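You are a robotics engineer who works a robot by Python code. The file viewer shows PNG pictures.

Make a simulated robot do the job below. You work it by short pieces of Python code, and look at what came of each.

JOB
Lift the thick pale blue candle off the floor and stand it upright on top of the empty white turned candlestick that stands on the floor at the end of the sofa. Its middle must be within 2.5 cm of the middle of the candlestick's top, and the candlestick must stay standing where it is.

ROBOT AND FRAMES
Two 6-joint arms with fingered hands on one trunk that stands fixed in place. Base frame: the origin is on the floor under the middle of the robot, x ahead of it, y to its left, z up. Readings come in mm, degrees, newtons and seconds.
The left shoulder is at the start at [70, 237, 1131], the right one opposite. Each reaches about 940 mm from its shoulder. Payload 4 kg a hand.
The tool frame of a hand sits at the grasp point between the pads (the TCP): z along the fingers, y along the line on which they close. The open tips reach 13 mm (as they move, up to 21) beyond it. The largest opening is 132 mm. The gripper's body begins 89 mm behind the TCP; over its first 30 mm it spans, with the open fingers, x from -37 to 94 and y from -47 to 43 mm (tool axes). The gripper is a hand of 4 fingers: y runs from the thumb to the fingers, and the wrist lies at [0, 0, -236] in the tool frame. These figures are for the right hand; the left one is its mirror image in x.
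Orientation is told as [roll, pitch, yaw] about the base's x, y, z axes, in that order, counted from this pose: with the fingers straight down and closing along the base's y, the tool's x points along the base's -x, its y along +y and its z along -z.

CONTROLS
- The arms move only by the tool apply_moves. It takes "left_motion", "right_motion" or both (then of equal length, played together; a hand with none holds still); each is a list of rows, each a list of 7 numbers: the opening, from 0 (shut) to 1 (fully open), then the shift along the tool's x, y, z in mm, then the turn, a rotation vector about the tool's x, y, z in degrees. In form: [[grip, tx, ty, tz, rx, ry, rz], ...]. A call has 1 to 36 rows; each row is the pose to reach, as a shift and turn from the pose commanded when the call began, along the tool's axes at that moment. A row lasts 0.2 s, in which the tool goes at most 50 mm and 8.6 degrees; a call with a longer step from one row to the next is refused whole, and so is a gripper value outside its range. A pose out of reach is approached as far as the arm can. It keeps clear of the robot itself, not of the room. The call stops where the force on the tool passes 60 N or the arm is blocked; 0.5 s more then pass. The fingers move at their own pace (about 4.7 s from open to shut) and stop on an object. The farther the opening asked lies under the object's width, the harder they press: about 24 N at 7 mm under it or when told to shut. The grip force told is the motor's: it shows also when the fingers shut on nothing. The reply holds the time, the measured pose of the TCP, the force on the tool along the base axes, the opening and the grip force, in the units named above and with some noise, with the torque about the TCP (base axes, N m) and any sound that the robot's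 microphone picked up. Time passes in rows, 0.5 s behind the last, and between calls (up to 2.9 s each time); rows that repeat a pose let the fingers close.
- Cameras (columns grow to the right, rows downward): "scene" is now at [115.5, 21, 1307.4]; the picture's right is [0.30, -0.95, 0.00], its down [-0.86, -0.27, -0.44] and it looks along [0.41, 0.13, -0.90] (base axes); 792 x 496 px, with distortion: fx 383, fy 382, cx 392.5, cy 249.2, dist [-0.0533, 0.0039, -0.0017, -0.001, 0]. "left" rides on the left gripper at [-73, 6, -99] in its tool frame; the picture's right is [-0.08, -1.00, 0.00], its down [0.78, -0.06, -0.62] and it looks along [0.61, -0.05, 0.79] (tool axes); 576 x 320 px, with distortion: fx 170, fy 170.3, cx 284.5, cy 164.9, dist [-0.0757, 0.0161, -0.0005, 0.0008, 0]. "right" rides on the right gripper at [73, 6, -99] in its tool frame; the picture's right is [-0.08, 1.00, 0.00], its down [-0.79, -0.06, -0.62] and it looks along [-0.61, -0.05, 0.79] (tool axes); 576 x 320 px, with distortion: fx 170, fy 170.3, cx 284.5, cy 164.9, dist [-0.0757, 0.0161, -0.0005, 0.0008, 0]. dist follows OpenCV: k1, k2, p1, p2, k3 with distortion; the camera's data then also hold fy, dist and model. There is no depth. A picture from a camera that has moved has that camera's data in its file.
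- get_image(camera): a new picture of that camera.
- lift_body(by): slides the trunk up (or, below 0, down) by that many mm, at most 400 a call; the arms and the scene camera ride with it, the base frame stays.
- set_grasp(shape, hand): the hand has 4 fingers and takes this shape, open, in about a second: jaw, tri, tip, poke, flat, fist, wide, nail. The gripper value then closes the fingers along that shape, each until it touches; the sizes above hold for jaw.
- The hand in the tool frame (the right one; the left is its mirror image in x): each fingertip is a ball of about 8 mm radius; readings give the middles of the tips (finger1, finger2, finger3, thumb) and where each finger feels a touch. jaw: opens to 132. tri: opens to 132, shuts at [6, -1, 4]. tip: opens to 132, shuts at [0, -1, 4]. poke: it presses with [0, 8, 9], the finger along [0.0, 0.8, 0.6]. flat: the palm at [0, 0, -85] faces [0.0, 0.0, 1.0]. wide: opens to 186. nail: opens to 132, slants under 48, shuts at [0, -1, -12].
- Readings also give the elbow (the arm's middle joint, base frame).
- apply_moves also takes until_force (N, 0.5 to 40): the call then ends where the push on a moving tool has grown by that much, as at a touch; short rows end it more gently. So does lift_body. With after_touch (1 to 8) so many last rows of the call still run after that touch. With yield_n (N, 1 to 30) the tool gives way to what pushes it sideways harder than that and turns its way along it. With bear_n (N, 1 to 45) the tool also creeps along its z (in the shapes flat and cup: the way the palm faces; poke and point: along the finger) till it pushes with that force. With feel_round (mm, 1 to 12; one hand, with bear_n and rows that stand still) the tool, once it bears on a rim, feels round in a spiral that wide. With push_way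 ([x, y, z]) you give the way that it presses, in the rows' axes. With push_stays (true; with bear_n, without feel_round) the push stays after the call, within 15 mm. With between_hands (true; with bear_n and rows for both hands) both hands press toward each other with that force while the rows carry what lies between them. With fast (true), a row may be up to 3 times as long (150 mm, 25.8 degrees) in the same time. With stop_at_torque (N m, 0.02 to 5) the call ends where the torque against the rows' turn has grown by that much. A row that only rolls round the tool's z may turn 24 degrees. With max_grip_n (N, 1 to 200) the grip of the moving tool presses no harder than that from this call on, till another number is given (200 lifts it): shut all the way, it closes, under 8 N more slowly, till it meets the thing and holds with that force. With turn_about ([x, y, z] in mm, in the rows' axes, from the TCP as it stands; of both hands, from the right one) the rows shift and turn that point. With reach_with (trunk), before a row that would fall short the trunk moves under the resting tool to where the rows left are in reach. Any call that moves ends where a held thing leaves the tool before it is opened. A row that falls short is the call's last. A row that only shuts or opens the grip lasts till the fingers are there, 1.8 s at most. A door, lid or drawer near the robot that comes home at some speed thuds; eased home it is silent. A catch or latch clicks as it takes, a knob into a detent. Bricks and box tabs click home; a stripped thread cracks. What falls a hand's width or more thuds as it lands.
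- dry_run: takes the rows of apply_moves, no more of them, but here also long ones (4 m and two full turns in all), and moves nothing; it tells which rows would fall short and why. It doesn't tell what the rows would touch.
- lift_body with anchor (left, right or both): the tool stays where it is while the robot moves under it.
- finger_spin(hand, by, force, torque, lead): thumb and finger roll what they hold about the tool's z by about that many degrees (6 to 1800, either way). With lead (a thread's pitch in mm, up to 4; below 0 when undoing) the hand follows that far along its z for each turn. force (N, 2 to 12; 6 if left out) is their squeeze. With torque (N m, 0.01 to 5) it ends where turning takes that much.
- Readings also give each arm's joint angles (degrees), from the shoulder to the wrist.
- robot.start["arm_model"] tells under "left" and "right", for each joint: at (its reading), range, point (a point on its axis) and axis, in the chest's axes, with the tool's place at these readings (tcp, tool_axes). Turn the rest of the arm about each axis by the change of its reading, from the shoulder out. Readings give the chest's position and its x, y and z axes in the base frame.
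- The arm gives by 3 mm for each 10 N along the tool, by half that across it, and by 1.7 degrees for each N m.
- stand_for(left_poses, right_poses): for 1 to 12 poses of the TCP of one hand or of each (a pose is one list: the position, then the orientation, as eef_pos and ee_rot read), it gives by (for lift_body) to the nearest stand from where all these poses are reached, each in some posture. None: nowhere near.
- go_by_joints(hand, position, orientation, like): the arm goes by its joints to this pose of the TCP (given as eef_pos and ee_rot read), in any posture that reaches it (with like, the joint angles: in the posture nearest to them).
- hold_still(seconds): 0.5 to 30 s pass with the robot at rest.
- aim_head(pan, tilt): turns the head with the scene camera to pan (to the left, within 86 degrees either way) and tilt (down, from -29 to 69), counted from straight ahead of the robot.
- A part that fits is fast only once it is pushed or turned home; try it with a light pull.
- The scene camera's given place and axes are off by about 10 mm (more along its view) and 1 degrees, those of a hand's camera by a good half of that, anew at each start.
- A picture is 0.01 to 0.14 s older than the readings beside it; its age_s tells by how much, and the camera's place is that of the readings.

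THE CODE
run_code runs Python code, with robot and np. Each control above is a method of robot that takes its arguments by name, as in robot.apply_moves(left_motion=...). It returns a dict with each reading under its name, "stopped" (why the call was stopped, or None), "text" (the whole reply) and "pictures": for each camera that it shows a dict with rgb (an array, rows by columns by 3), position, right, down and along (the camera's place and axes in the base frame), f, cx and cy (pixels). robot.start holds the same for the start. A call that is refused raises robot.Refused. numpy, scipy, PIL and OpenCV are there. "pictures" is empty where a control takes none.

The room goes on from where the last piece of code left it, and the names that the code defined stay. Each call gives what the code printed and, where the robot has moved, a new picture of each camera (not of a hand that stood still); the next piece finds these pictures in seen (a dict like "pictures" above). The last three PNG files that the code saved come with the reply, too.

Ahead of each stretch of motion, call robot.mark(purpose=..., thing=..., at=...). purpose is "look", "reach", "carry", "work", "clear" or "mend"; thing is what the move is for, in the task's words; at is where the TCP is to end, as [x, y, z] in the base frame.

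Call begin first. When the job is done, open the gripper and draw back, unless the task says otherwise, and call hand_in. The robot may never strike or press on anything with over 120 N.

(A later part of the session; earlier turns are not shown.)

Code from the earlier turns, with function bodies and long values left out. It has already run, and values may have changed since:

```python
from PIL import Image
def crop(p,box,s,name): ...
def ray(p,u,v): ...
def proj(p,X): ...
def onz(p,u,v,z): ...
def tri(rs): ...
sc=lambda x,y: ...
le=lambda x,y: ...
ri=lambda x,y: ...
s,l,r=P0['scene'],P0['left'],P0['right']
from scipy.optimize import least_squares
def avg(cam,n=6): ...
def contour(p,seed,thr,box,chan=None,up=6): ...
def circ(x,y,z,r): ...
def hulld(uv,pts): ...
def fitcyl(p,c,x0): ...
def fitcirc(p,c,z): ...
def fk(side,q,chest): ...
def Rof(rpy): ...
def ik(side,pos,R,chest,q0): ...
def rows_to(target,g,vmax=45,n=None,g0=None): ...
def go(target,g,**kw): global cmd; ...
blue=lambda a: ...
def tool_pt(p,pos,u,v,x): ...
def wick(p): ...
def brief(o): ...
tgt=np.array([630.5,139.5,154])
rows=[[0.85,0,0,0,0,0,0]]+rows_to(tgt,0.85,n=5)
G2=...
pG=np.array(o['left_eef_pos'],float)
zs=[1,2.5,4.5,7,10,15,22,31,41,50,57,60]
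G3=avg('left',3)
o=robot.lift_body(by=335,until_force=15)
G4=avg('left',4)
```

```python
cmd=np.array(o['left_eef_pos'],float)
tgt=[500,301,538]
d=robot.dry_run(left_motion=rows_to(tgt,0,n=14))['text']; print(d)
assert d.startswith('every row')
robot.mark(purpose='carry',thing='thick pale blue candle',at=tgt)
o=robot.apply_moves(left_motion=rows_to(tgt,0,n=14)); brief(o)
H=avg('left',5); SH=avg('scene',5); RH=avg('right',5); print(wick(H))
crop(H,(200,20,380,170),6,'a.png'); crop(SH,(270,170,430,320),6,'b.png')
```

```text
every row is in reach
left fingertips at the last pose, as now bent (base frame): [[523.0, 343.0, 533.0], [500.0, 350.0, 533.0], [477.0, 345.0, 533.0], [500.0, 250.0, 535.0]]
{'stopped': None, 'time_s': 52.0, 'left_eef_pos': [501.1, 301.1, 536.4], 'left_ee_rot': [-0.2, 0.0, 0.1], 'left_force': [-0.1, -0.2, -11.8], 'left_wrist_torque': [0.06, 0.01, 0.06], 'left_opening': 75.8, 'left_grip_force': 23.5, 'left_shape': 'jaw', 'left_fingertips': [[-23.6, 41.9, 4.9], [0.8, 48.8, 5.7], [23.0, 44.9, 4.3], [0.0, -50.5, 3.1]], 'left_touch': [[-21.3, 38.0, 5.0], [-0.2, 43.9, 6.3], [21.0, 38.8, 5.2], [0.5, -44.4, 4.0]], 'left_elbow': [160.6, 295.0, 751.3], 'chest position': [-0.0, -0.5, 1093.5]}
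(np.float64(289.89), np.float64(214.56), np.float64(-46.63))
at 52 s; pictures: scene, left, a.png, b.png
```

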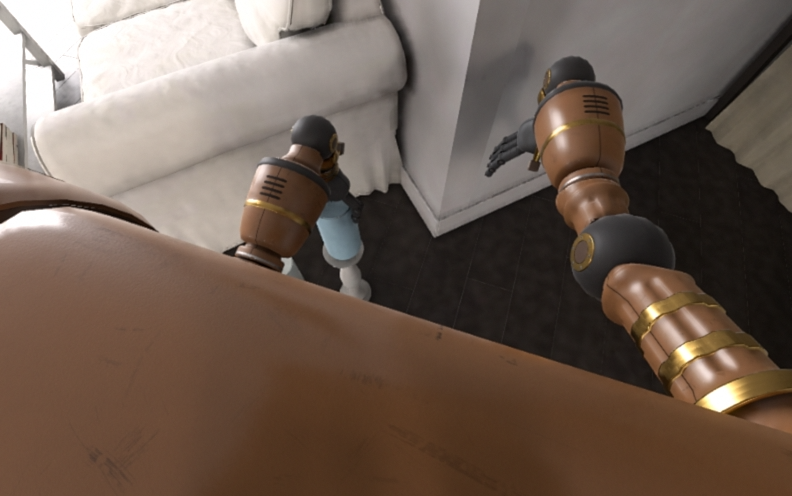

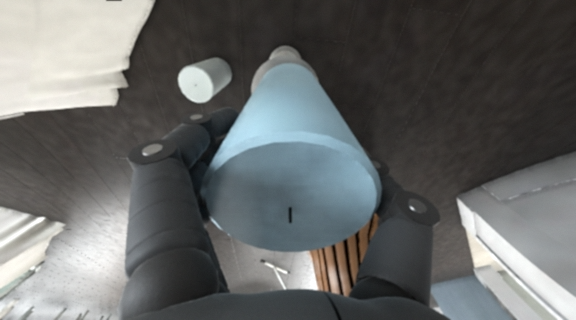

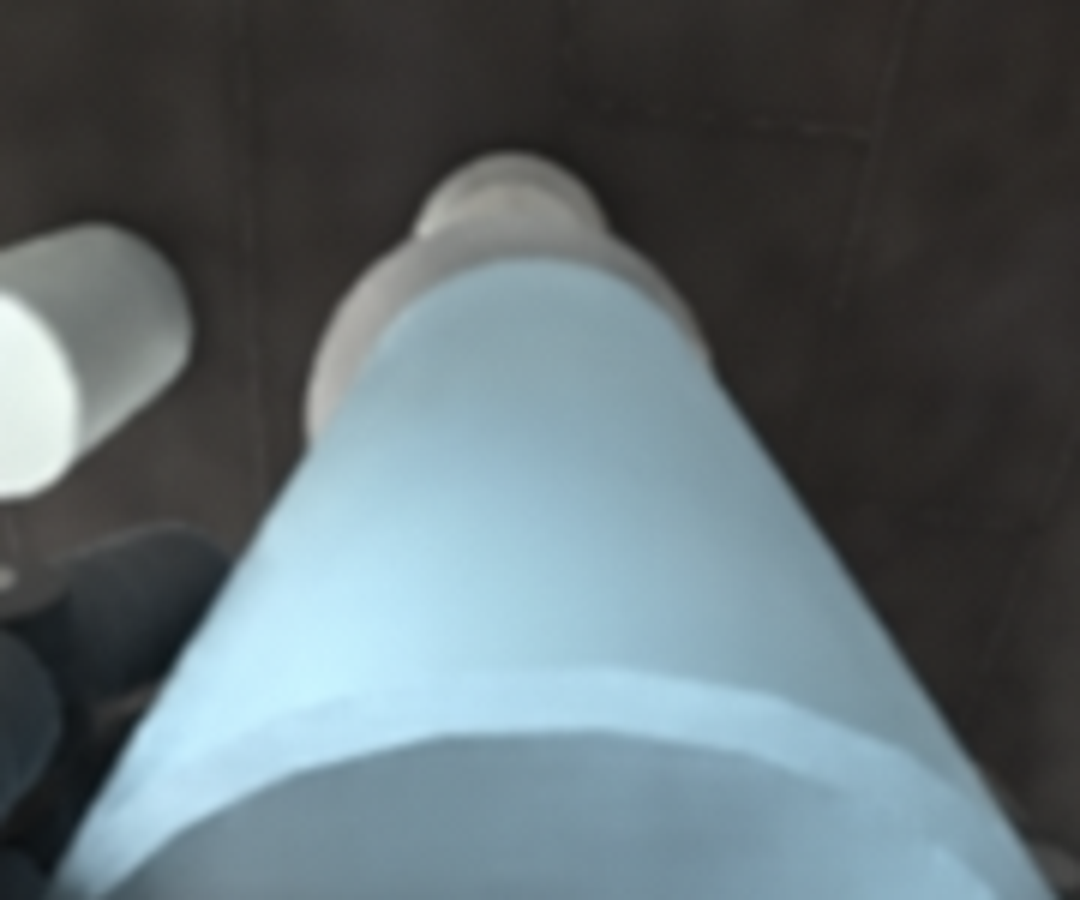

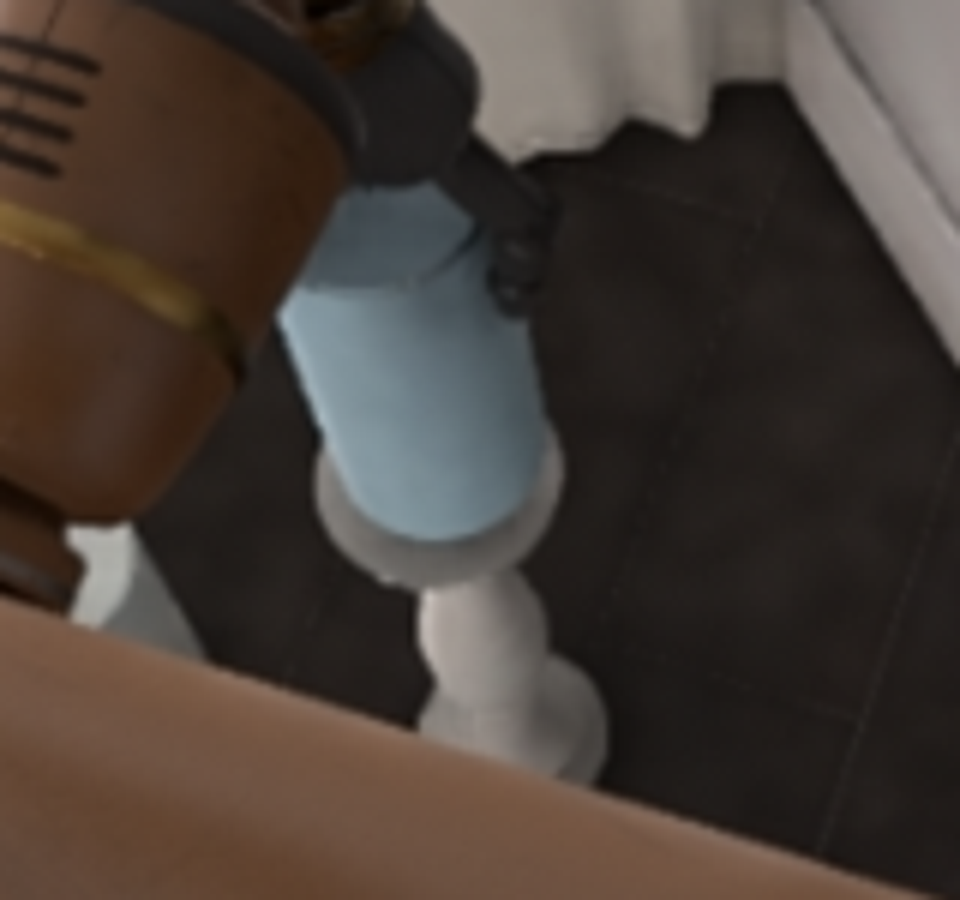

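```python
h=lambda pts:np.array([(200+x/6-.5,20+y/6-.5) for x,y in pts])
pl=h([(307,420),(310,375),(325,330),(352,288),(385,257),(410,241),(620,240),(655,268),(685,307),(703,340)])
cbm=h([(385,335),(410,305),(445,279),(485,262),(530,257),(575,262),(615,277),(650,302),(675,328)])
for z in (353,357,361): print('plate',z,fitcirc(H,pl,z))
print('candle foot',fitcirc(H,cbm,536.4-152.5))
def fitr(p,c,z,r):
    X=np.array([onz(p,u,v,z) for u,v in c])[:,:2]
    return least_squares(lambda q:np.linalg.norm(X-q,axis=1)-r,[498,295]).x
print(fitr(H,pl,357,55),fitr(H,cbm,384,45))
g=lambda pts:np.array([(270+x/6-.5,170+y/6-.5) for x,y in pts])
print('scene',fitr(SH,g([(317,470),(317,505),(335,545),(365,571),(440,588),(510,563),(550,520),(564,470),(556,435)]),355,55),fitr(SH,g([(355,503),(385,530),(430,542),(480,533),(520,505),(542,465)]),384,45))
print('candle foot on floor',[fitr(G2,contour(G2,(290,100),120,(230,50,350,125))[::2][lambda_] ,0,45) for lambda_ in [contour(G2,(290,100),120,(230,50,350,125))[::2][:,1]<73]],pG)
```

```text
plate 353 [496.9 299.4  55.3]
plate 357 [498.  299.5  54.5]
plate 361 [499.1 299.6  53.7]
candle foot [502.9 295.6  43.1]
[497.3 299.3] [500.8 295.4]
scene [499.  282.5] [499.7 278. ]
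candle foot on floor [array([628.9, 138.4])] [629.3 140.8 152.2]
at 52 s; pictures: none, as the robot has not moved
```

```python
robot.mark(purpose='carry',thing='thick pale blue candle',at=[499,302,508])
zs=[3,8,13,17.5,21,23.5,25.5,27.5,29.5,31.5,33.5,35.5,37.5,39.5]
rows=[]
for z in zs:
    k=min(1,z/17.5); rows.append([0,2*k,1*k,z,-1.1*k,0,0])
o=robot.apply_moves(left_motion=rows,until_force=10); brief(o)
H2=avg('left',4); SH2=avg('scene',4); print(wick(H2))
crop(H2,(200,20,380,170),6,'a.png'); crop(SH2,(270,170,430,320),6,'b.png')
```

```text
{'stopped': "stopped in row 11 (left hand): the force on the tool changed by as much as was asked; the commanded pose now lies on the row's line, as far along as the tool got", 'time_s': 54.7, 'left_eef_pos': [498.5, 302.0, 511.8], 'left_ee_rot': [0.7, 0.1, 0.3], 'left_force': [0.2, -0.7, -8.0], 'left_wrist_torque': [-0.1, -0.01, -0.02], 'left_opening': 75.6, 'left_grip_force': 24.3, 'left_shape': 'jaw', 'left_fingertips': [[-22.9, 42.6, 4.6], [0.8, 48.8, 5.7], [23.0, 44.9, 4.3], [0.6, -50.2, 3.4]], 'left_touch': [[-20.6, 38.8, 5.2], [0.8, 44.6, 4.6], [21.0, 39.1, 5.4], [0.2, -43.6, 2.9]], 'left_elbow': [155.7, 295.1, 750.7], 'chest position': [2.0, -0.3, 1094.7]}
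(np.float64(289.26), np.float64(215.22), np.float64(-46.86))
at 55 s; pictures: scene, left, a.png, b.png
```

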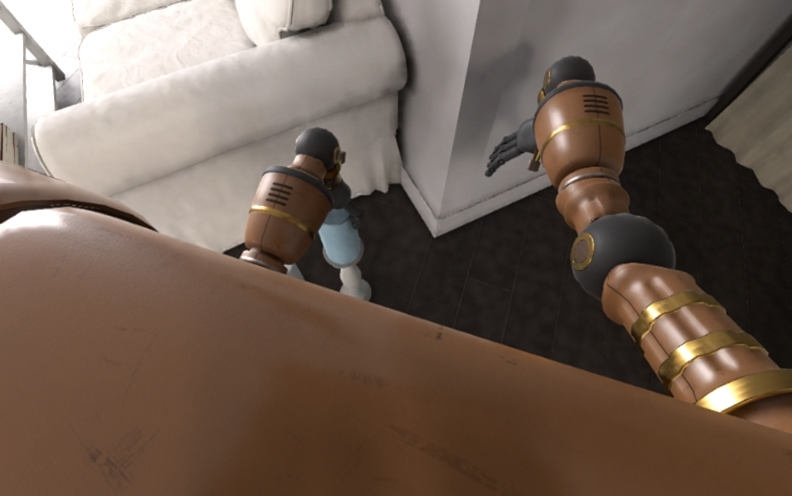

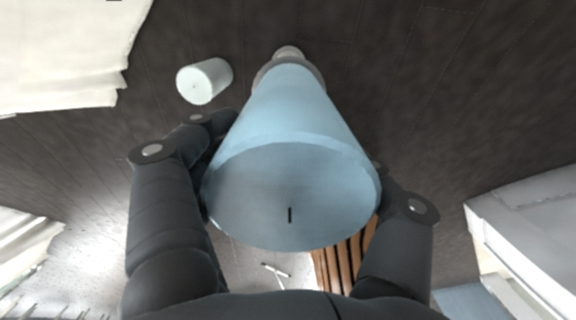

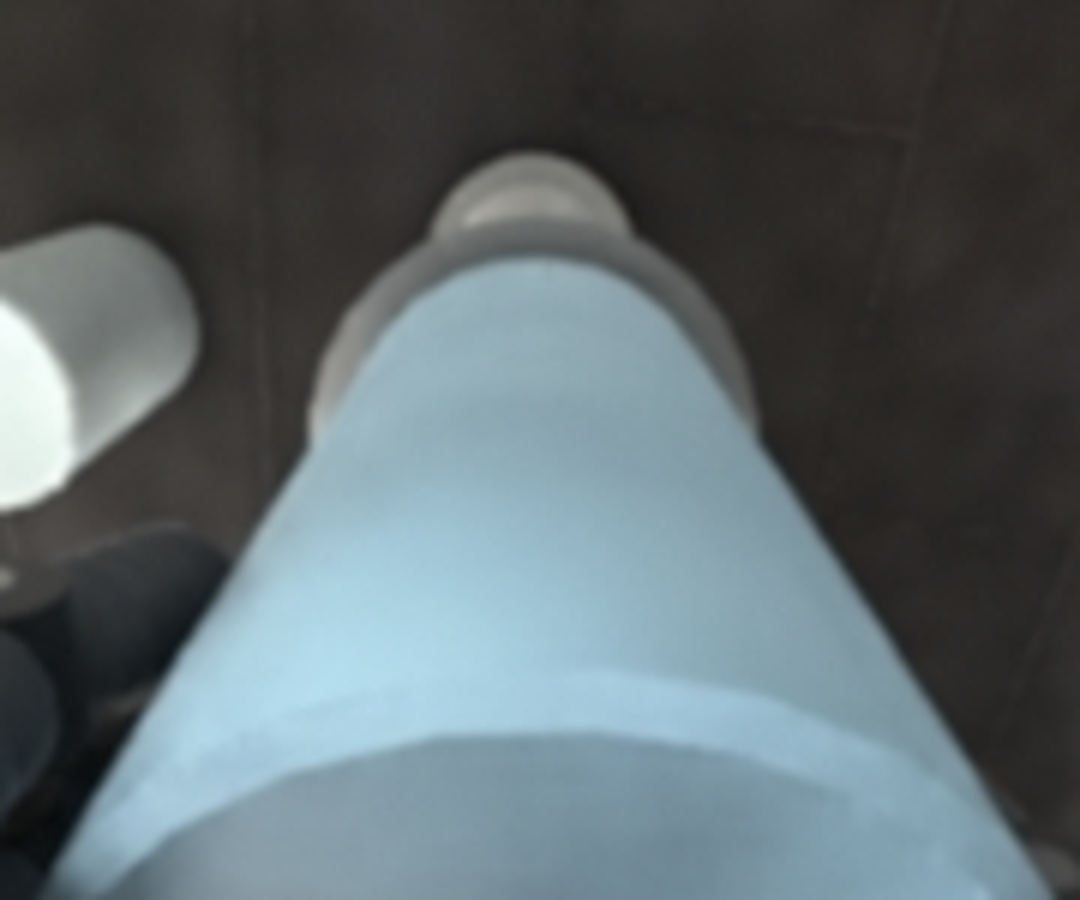

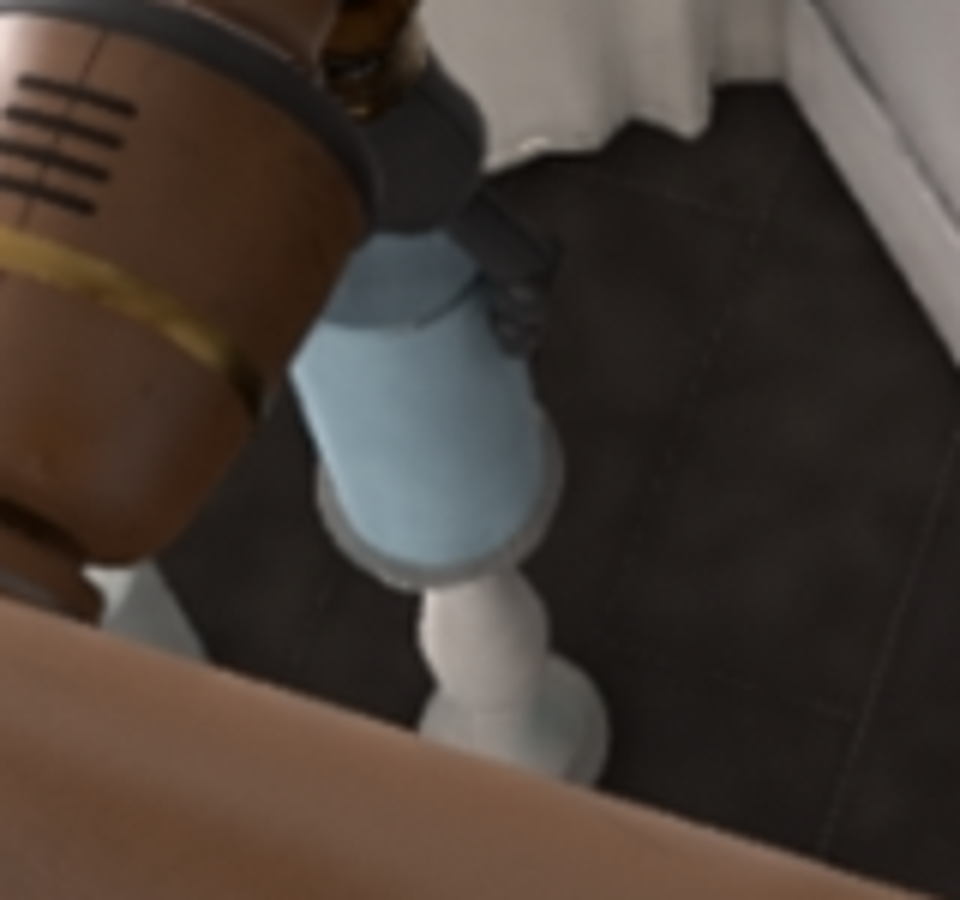

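```python
robot.mark(purpose='clear',thing='thick pale blue candle',at=[498.5,302,510])
o=robot.apply_moves(left_motion=[[0,0,0,1.0,0,0,0],[0,0,0,1.5,0,0,0],[1,0,0,1.5,0,0,0]]); brief(o)
H3=avg('left',3); print(wick(H3)); crop(H3,(100,20,470,300),3,'a.png')
```

```text
{'stopped': None, 'time_s': 56.6, 'left_eef_pos': [498.2, 302.3, 510.0], 'left_ee_rot': [1.1, -0.1, 0.2], 'left_force': [-0.2, -1.1, -0.3], 'left_wrist_torque': [0.06, -0.01, 0.0], 'left_opening': 132.1, 'left_grip_force': 0.1, 'left_shape': 'jaw', 'left_fingertips': [[-23.0, 73.4, 5.4], [0.0, 74.4, 5.4], [22.7, 74.1, 6.2], [0.7, -75.8, 3.6]], 'left_touch': [None, None, None, [0.1, -42.2, -50.4]], 'left_elbow': [154.5, 289.1, 751.0], 'chest position': [1.5, -0.8, 1094.8]}
(np.float64(286.77), np.float64(216.34), np.float64(-47.51))
at 57 s; pictures: scene, left, a.png
```

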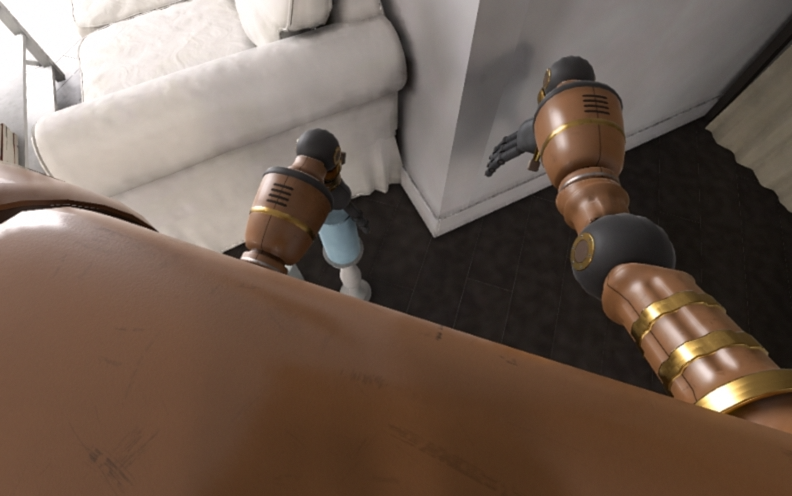

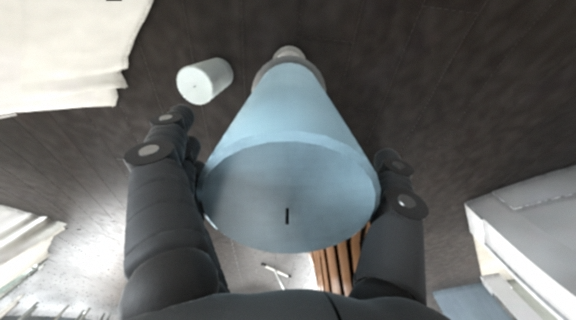

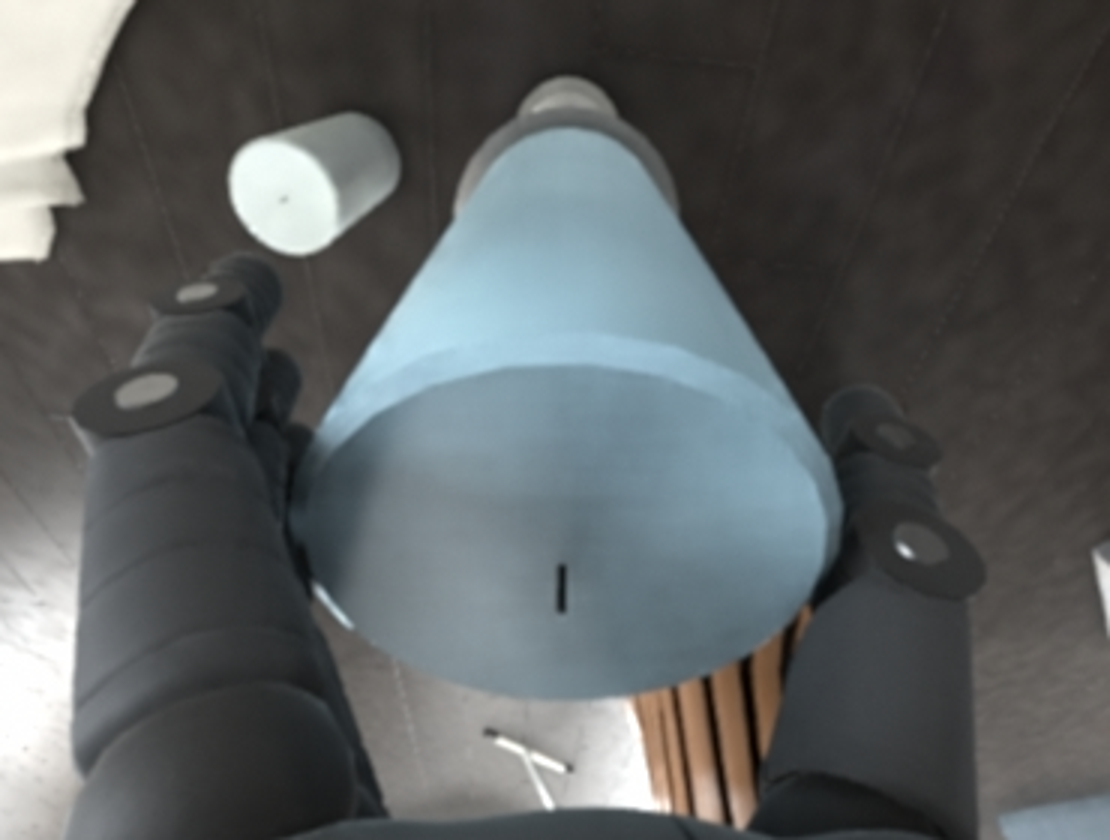

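```python
robot.mark(purpose='clear',thing='thick pale blue candle',at=[498,299,660])
zs=[1.5,4,8,14,24,42,66,94,120,140,150]
rows=[[1,0,-min(0.5,z/8),-z,0,0,0] for z in zs]
d=robot.dry_run(left_motion=rows)['text']; print(d)
if not d.startswith('every row'):
    rows=[[1,0,-min(0.5,z/8),-z,0,0,0] for z in [1.5,4,8,14,24,42,66,90,110,120]]
    robot.mark(purpose='clear',thing='thick pale blue candle',at=[498,299,630])
o=robot.apply_moves(left_motion=rows); print(o['text'][:420], o['stopped'], o.get('sound'))
F=avg('left',4); SF=avg('scene',4)
crop(F,(160,20,400,200),5,'a.png'); crop(SF,(270,160,430,320),6,'b.png')
```

```text
left hand would fall short: row 10, 11 (row 10: joint 5 at its end (1 is at the shoulder); short by 11.0 mm and 0.0 degrees; the last pose is in reach with the trunk moved by 50.0 mm; with reach_with the robot looks for a place from which the rows are in reach)
left fingertips at the last pose, as now bent (base frame): [[521.0, 373.0, 655.0], [498.0, 373.0, 656.0], [475.0, 373.0, 655.0], [498.0, 222.0, 655.0]]
time_s: 59.0
left_eef_pos: [500.1, 298.5, 630.4]
left_ee_rot: [1.0, -0.1, 0.2]
left_force: [-0.2, -0.2, 0.4]
left_wrist_torque: [0.0, 0.01, 0.0]
left_opening: 131.5
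left_grip_force: 0.1
left_shape: jaw
left_fingertips: [[-23.0, 73.4, 5.4], [0.0, 74.4, 5.4], [22.7, 74.1, 6.2], [0.7, -75.8, 3.6]]
left_joint angles: [11.9, 10.6, 0.0, 102.3, 10.4, -113.9, 92.2]
left_elbow: [171.3, 304.3, 757.7]
right_eef_pos: [686.5, -71 None None
at 59 s; pictures: scene, left, a.png, b.png
```

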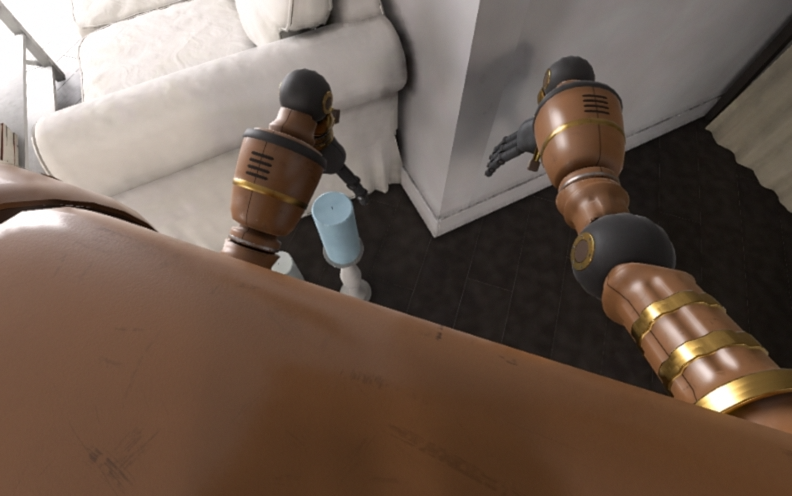

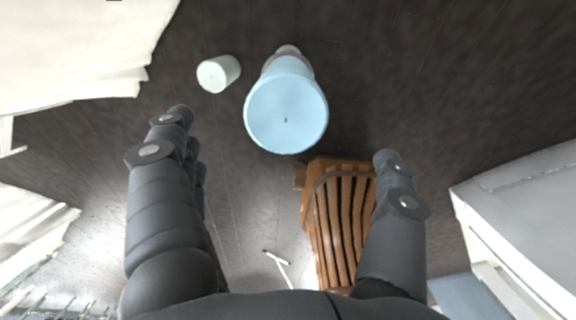

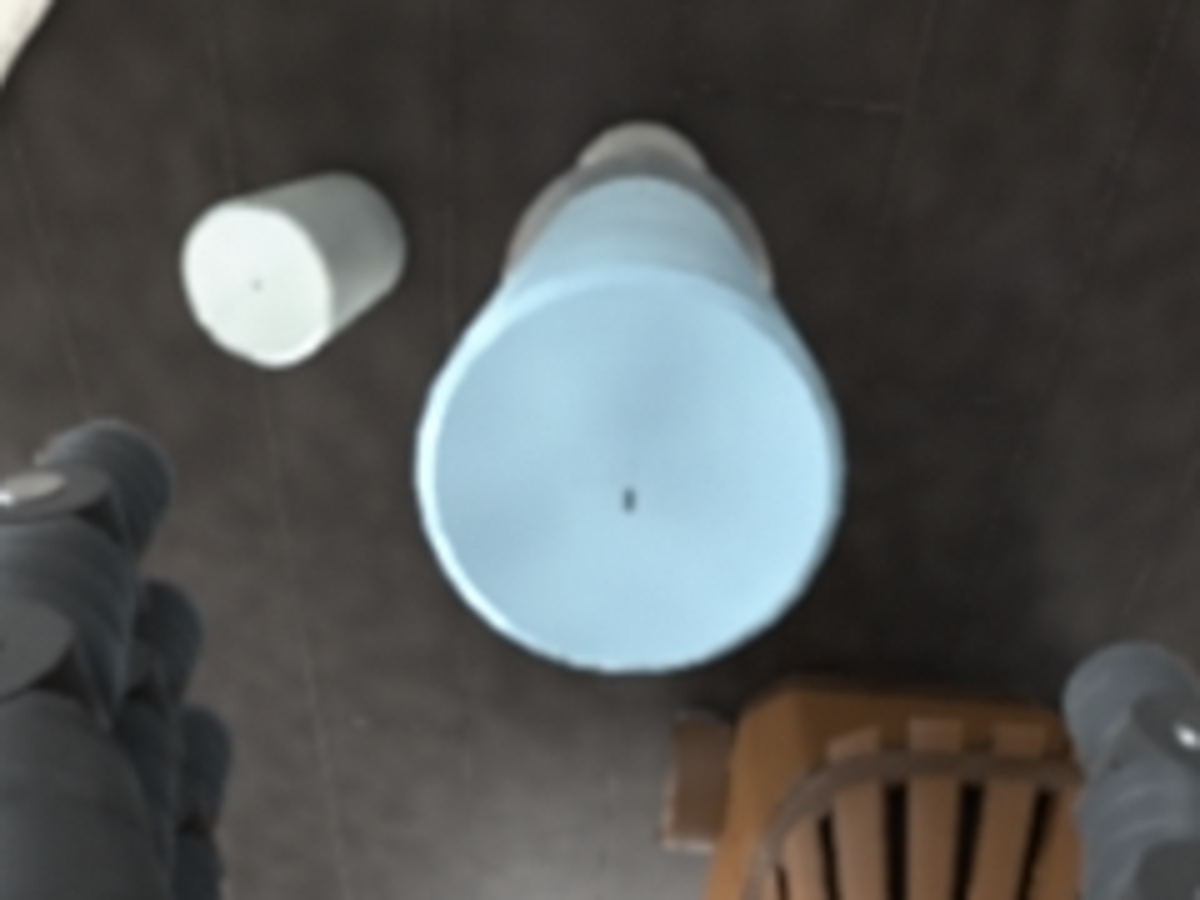

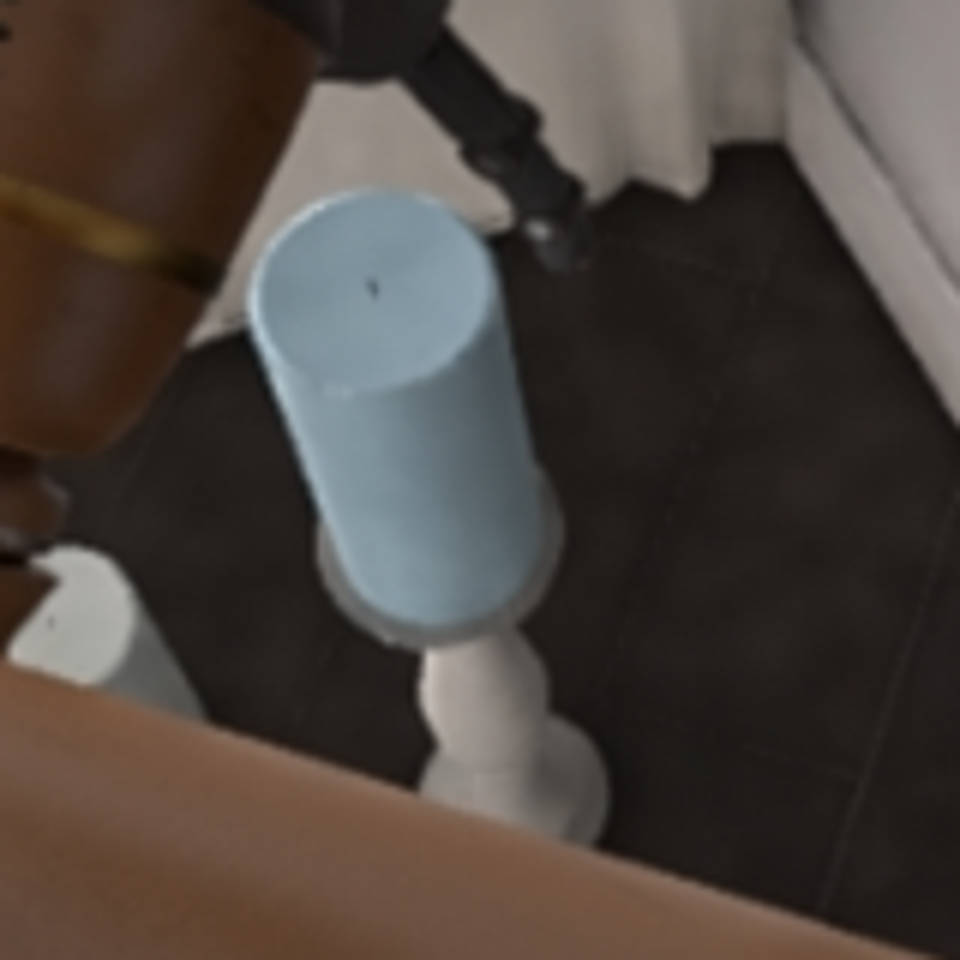

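```python
F2=avg('left',4)
for p in (F,F2):
    c=contour(p,(285,110),150,(235,40,340,165)); c=c[c[:,1]>105][::5]
    print('candle top',fitcirc(p,c,552))
f=lambda pts:np.array([(160+x/5-.5,20+y/5-.5) for x,y in pts])
print('plate',fitr(F,f([(504,275),(512,238),(535,200),(570,171),(712,172),(745,205),(768,250),(774,285)]),358,55))
print('white candle now/start',onz(F,*f([(257,285)])[0],190),onz(l,*le(205,298),190))
```

```text
candle top [498.9 300.2  45.6]
candle top [498.9 300.2  45.5]
plate [499.3 298.2]
white candle now/start [462.9 520.6 190. ] [458.9 525.9 190. ]
at 59 s; pictures: none, as the robot has not moved
```

Request:
hand_in()

```text
Handed in.
```

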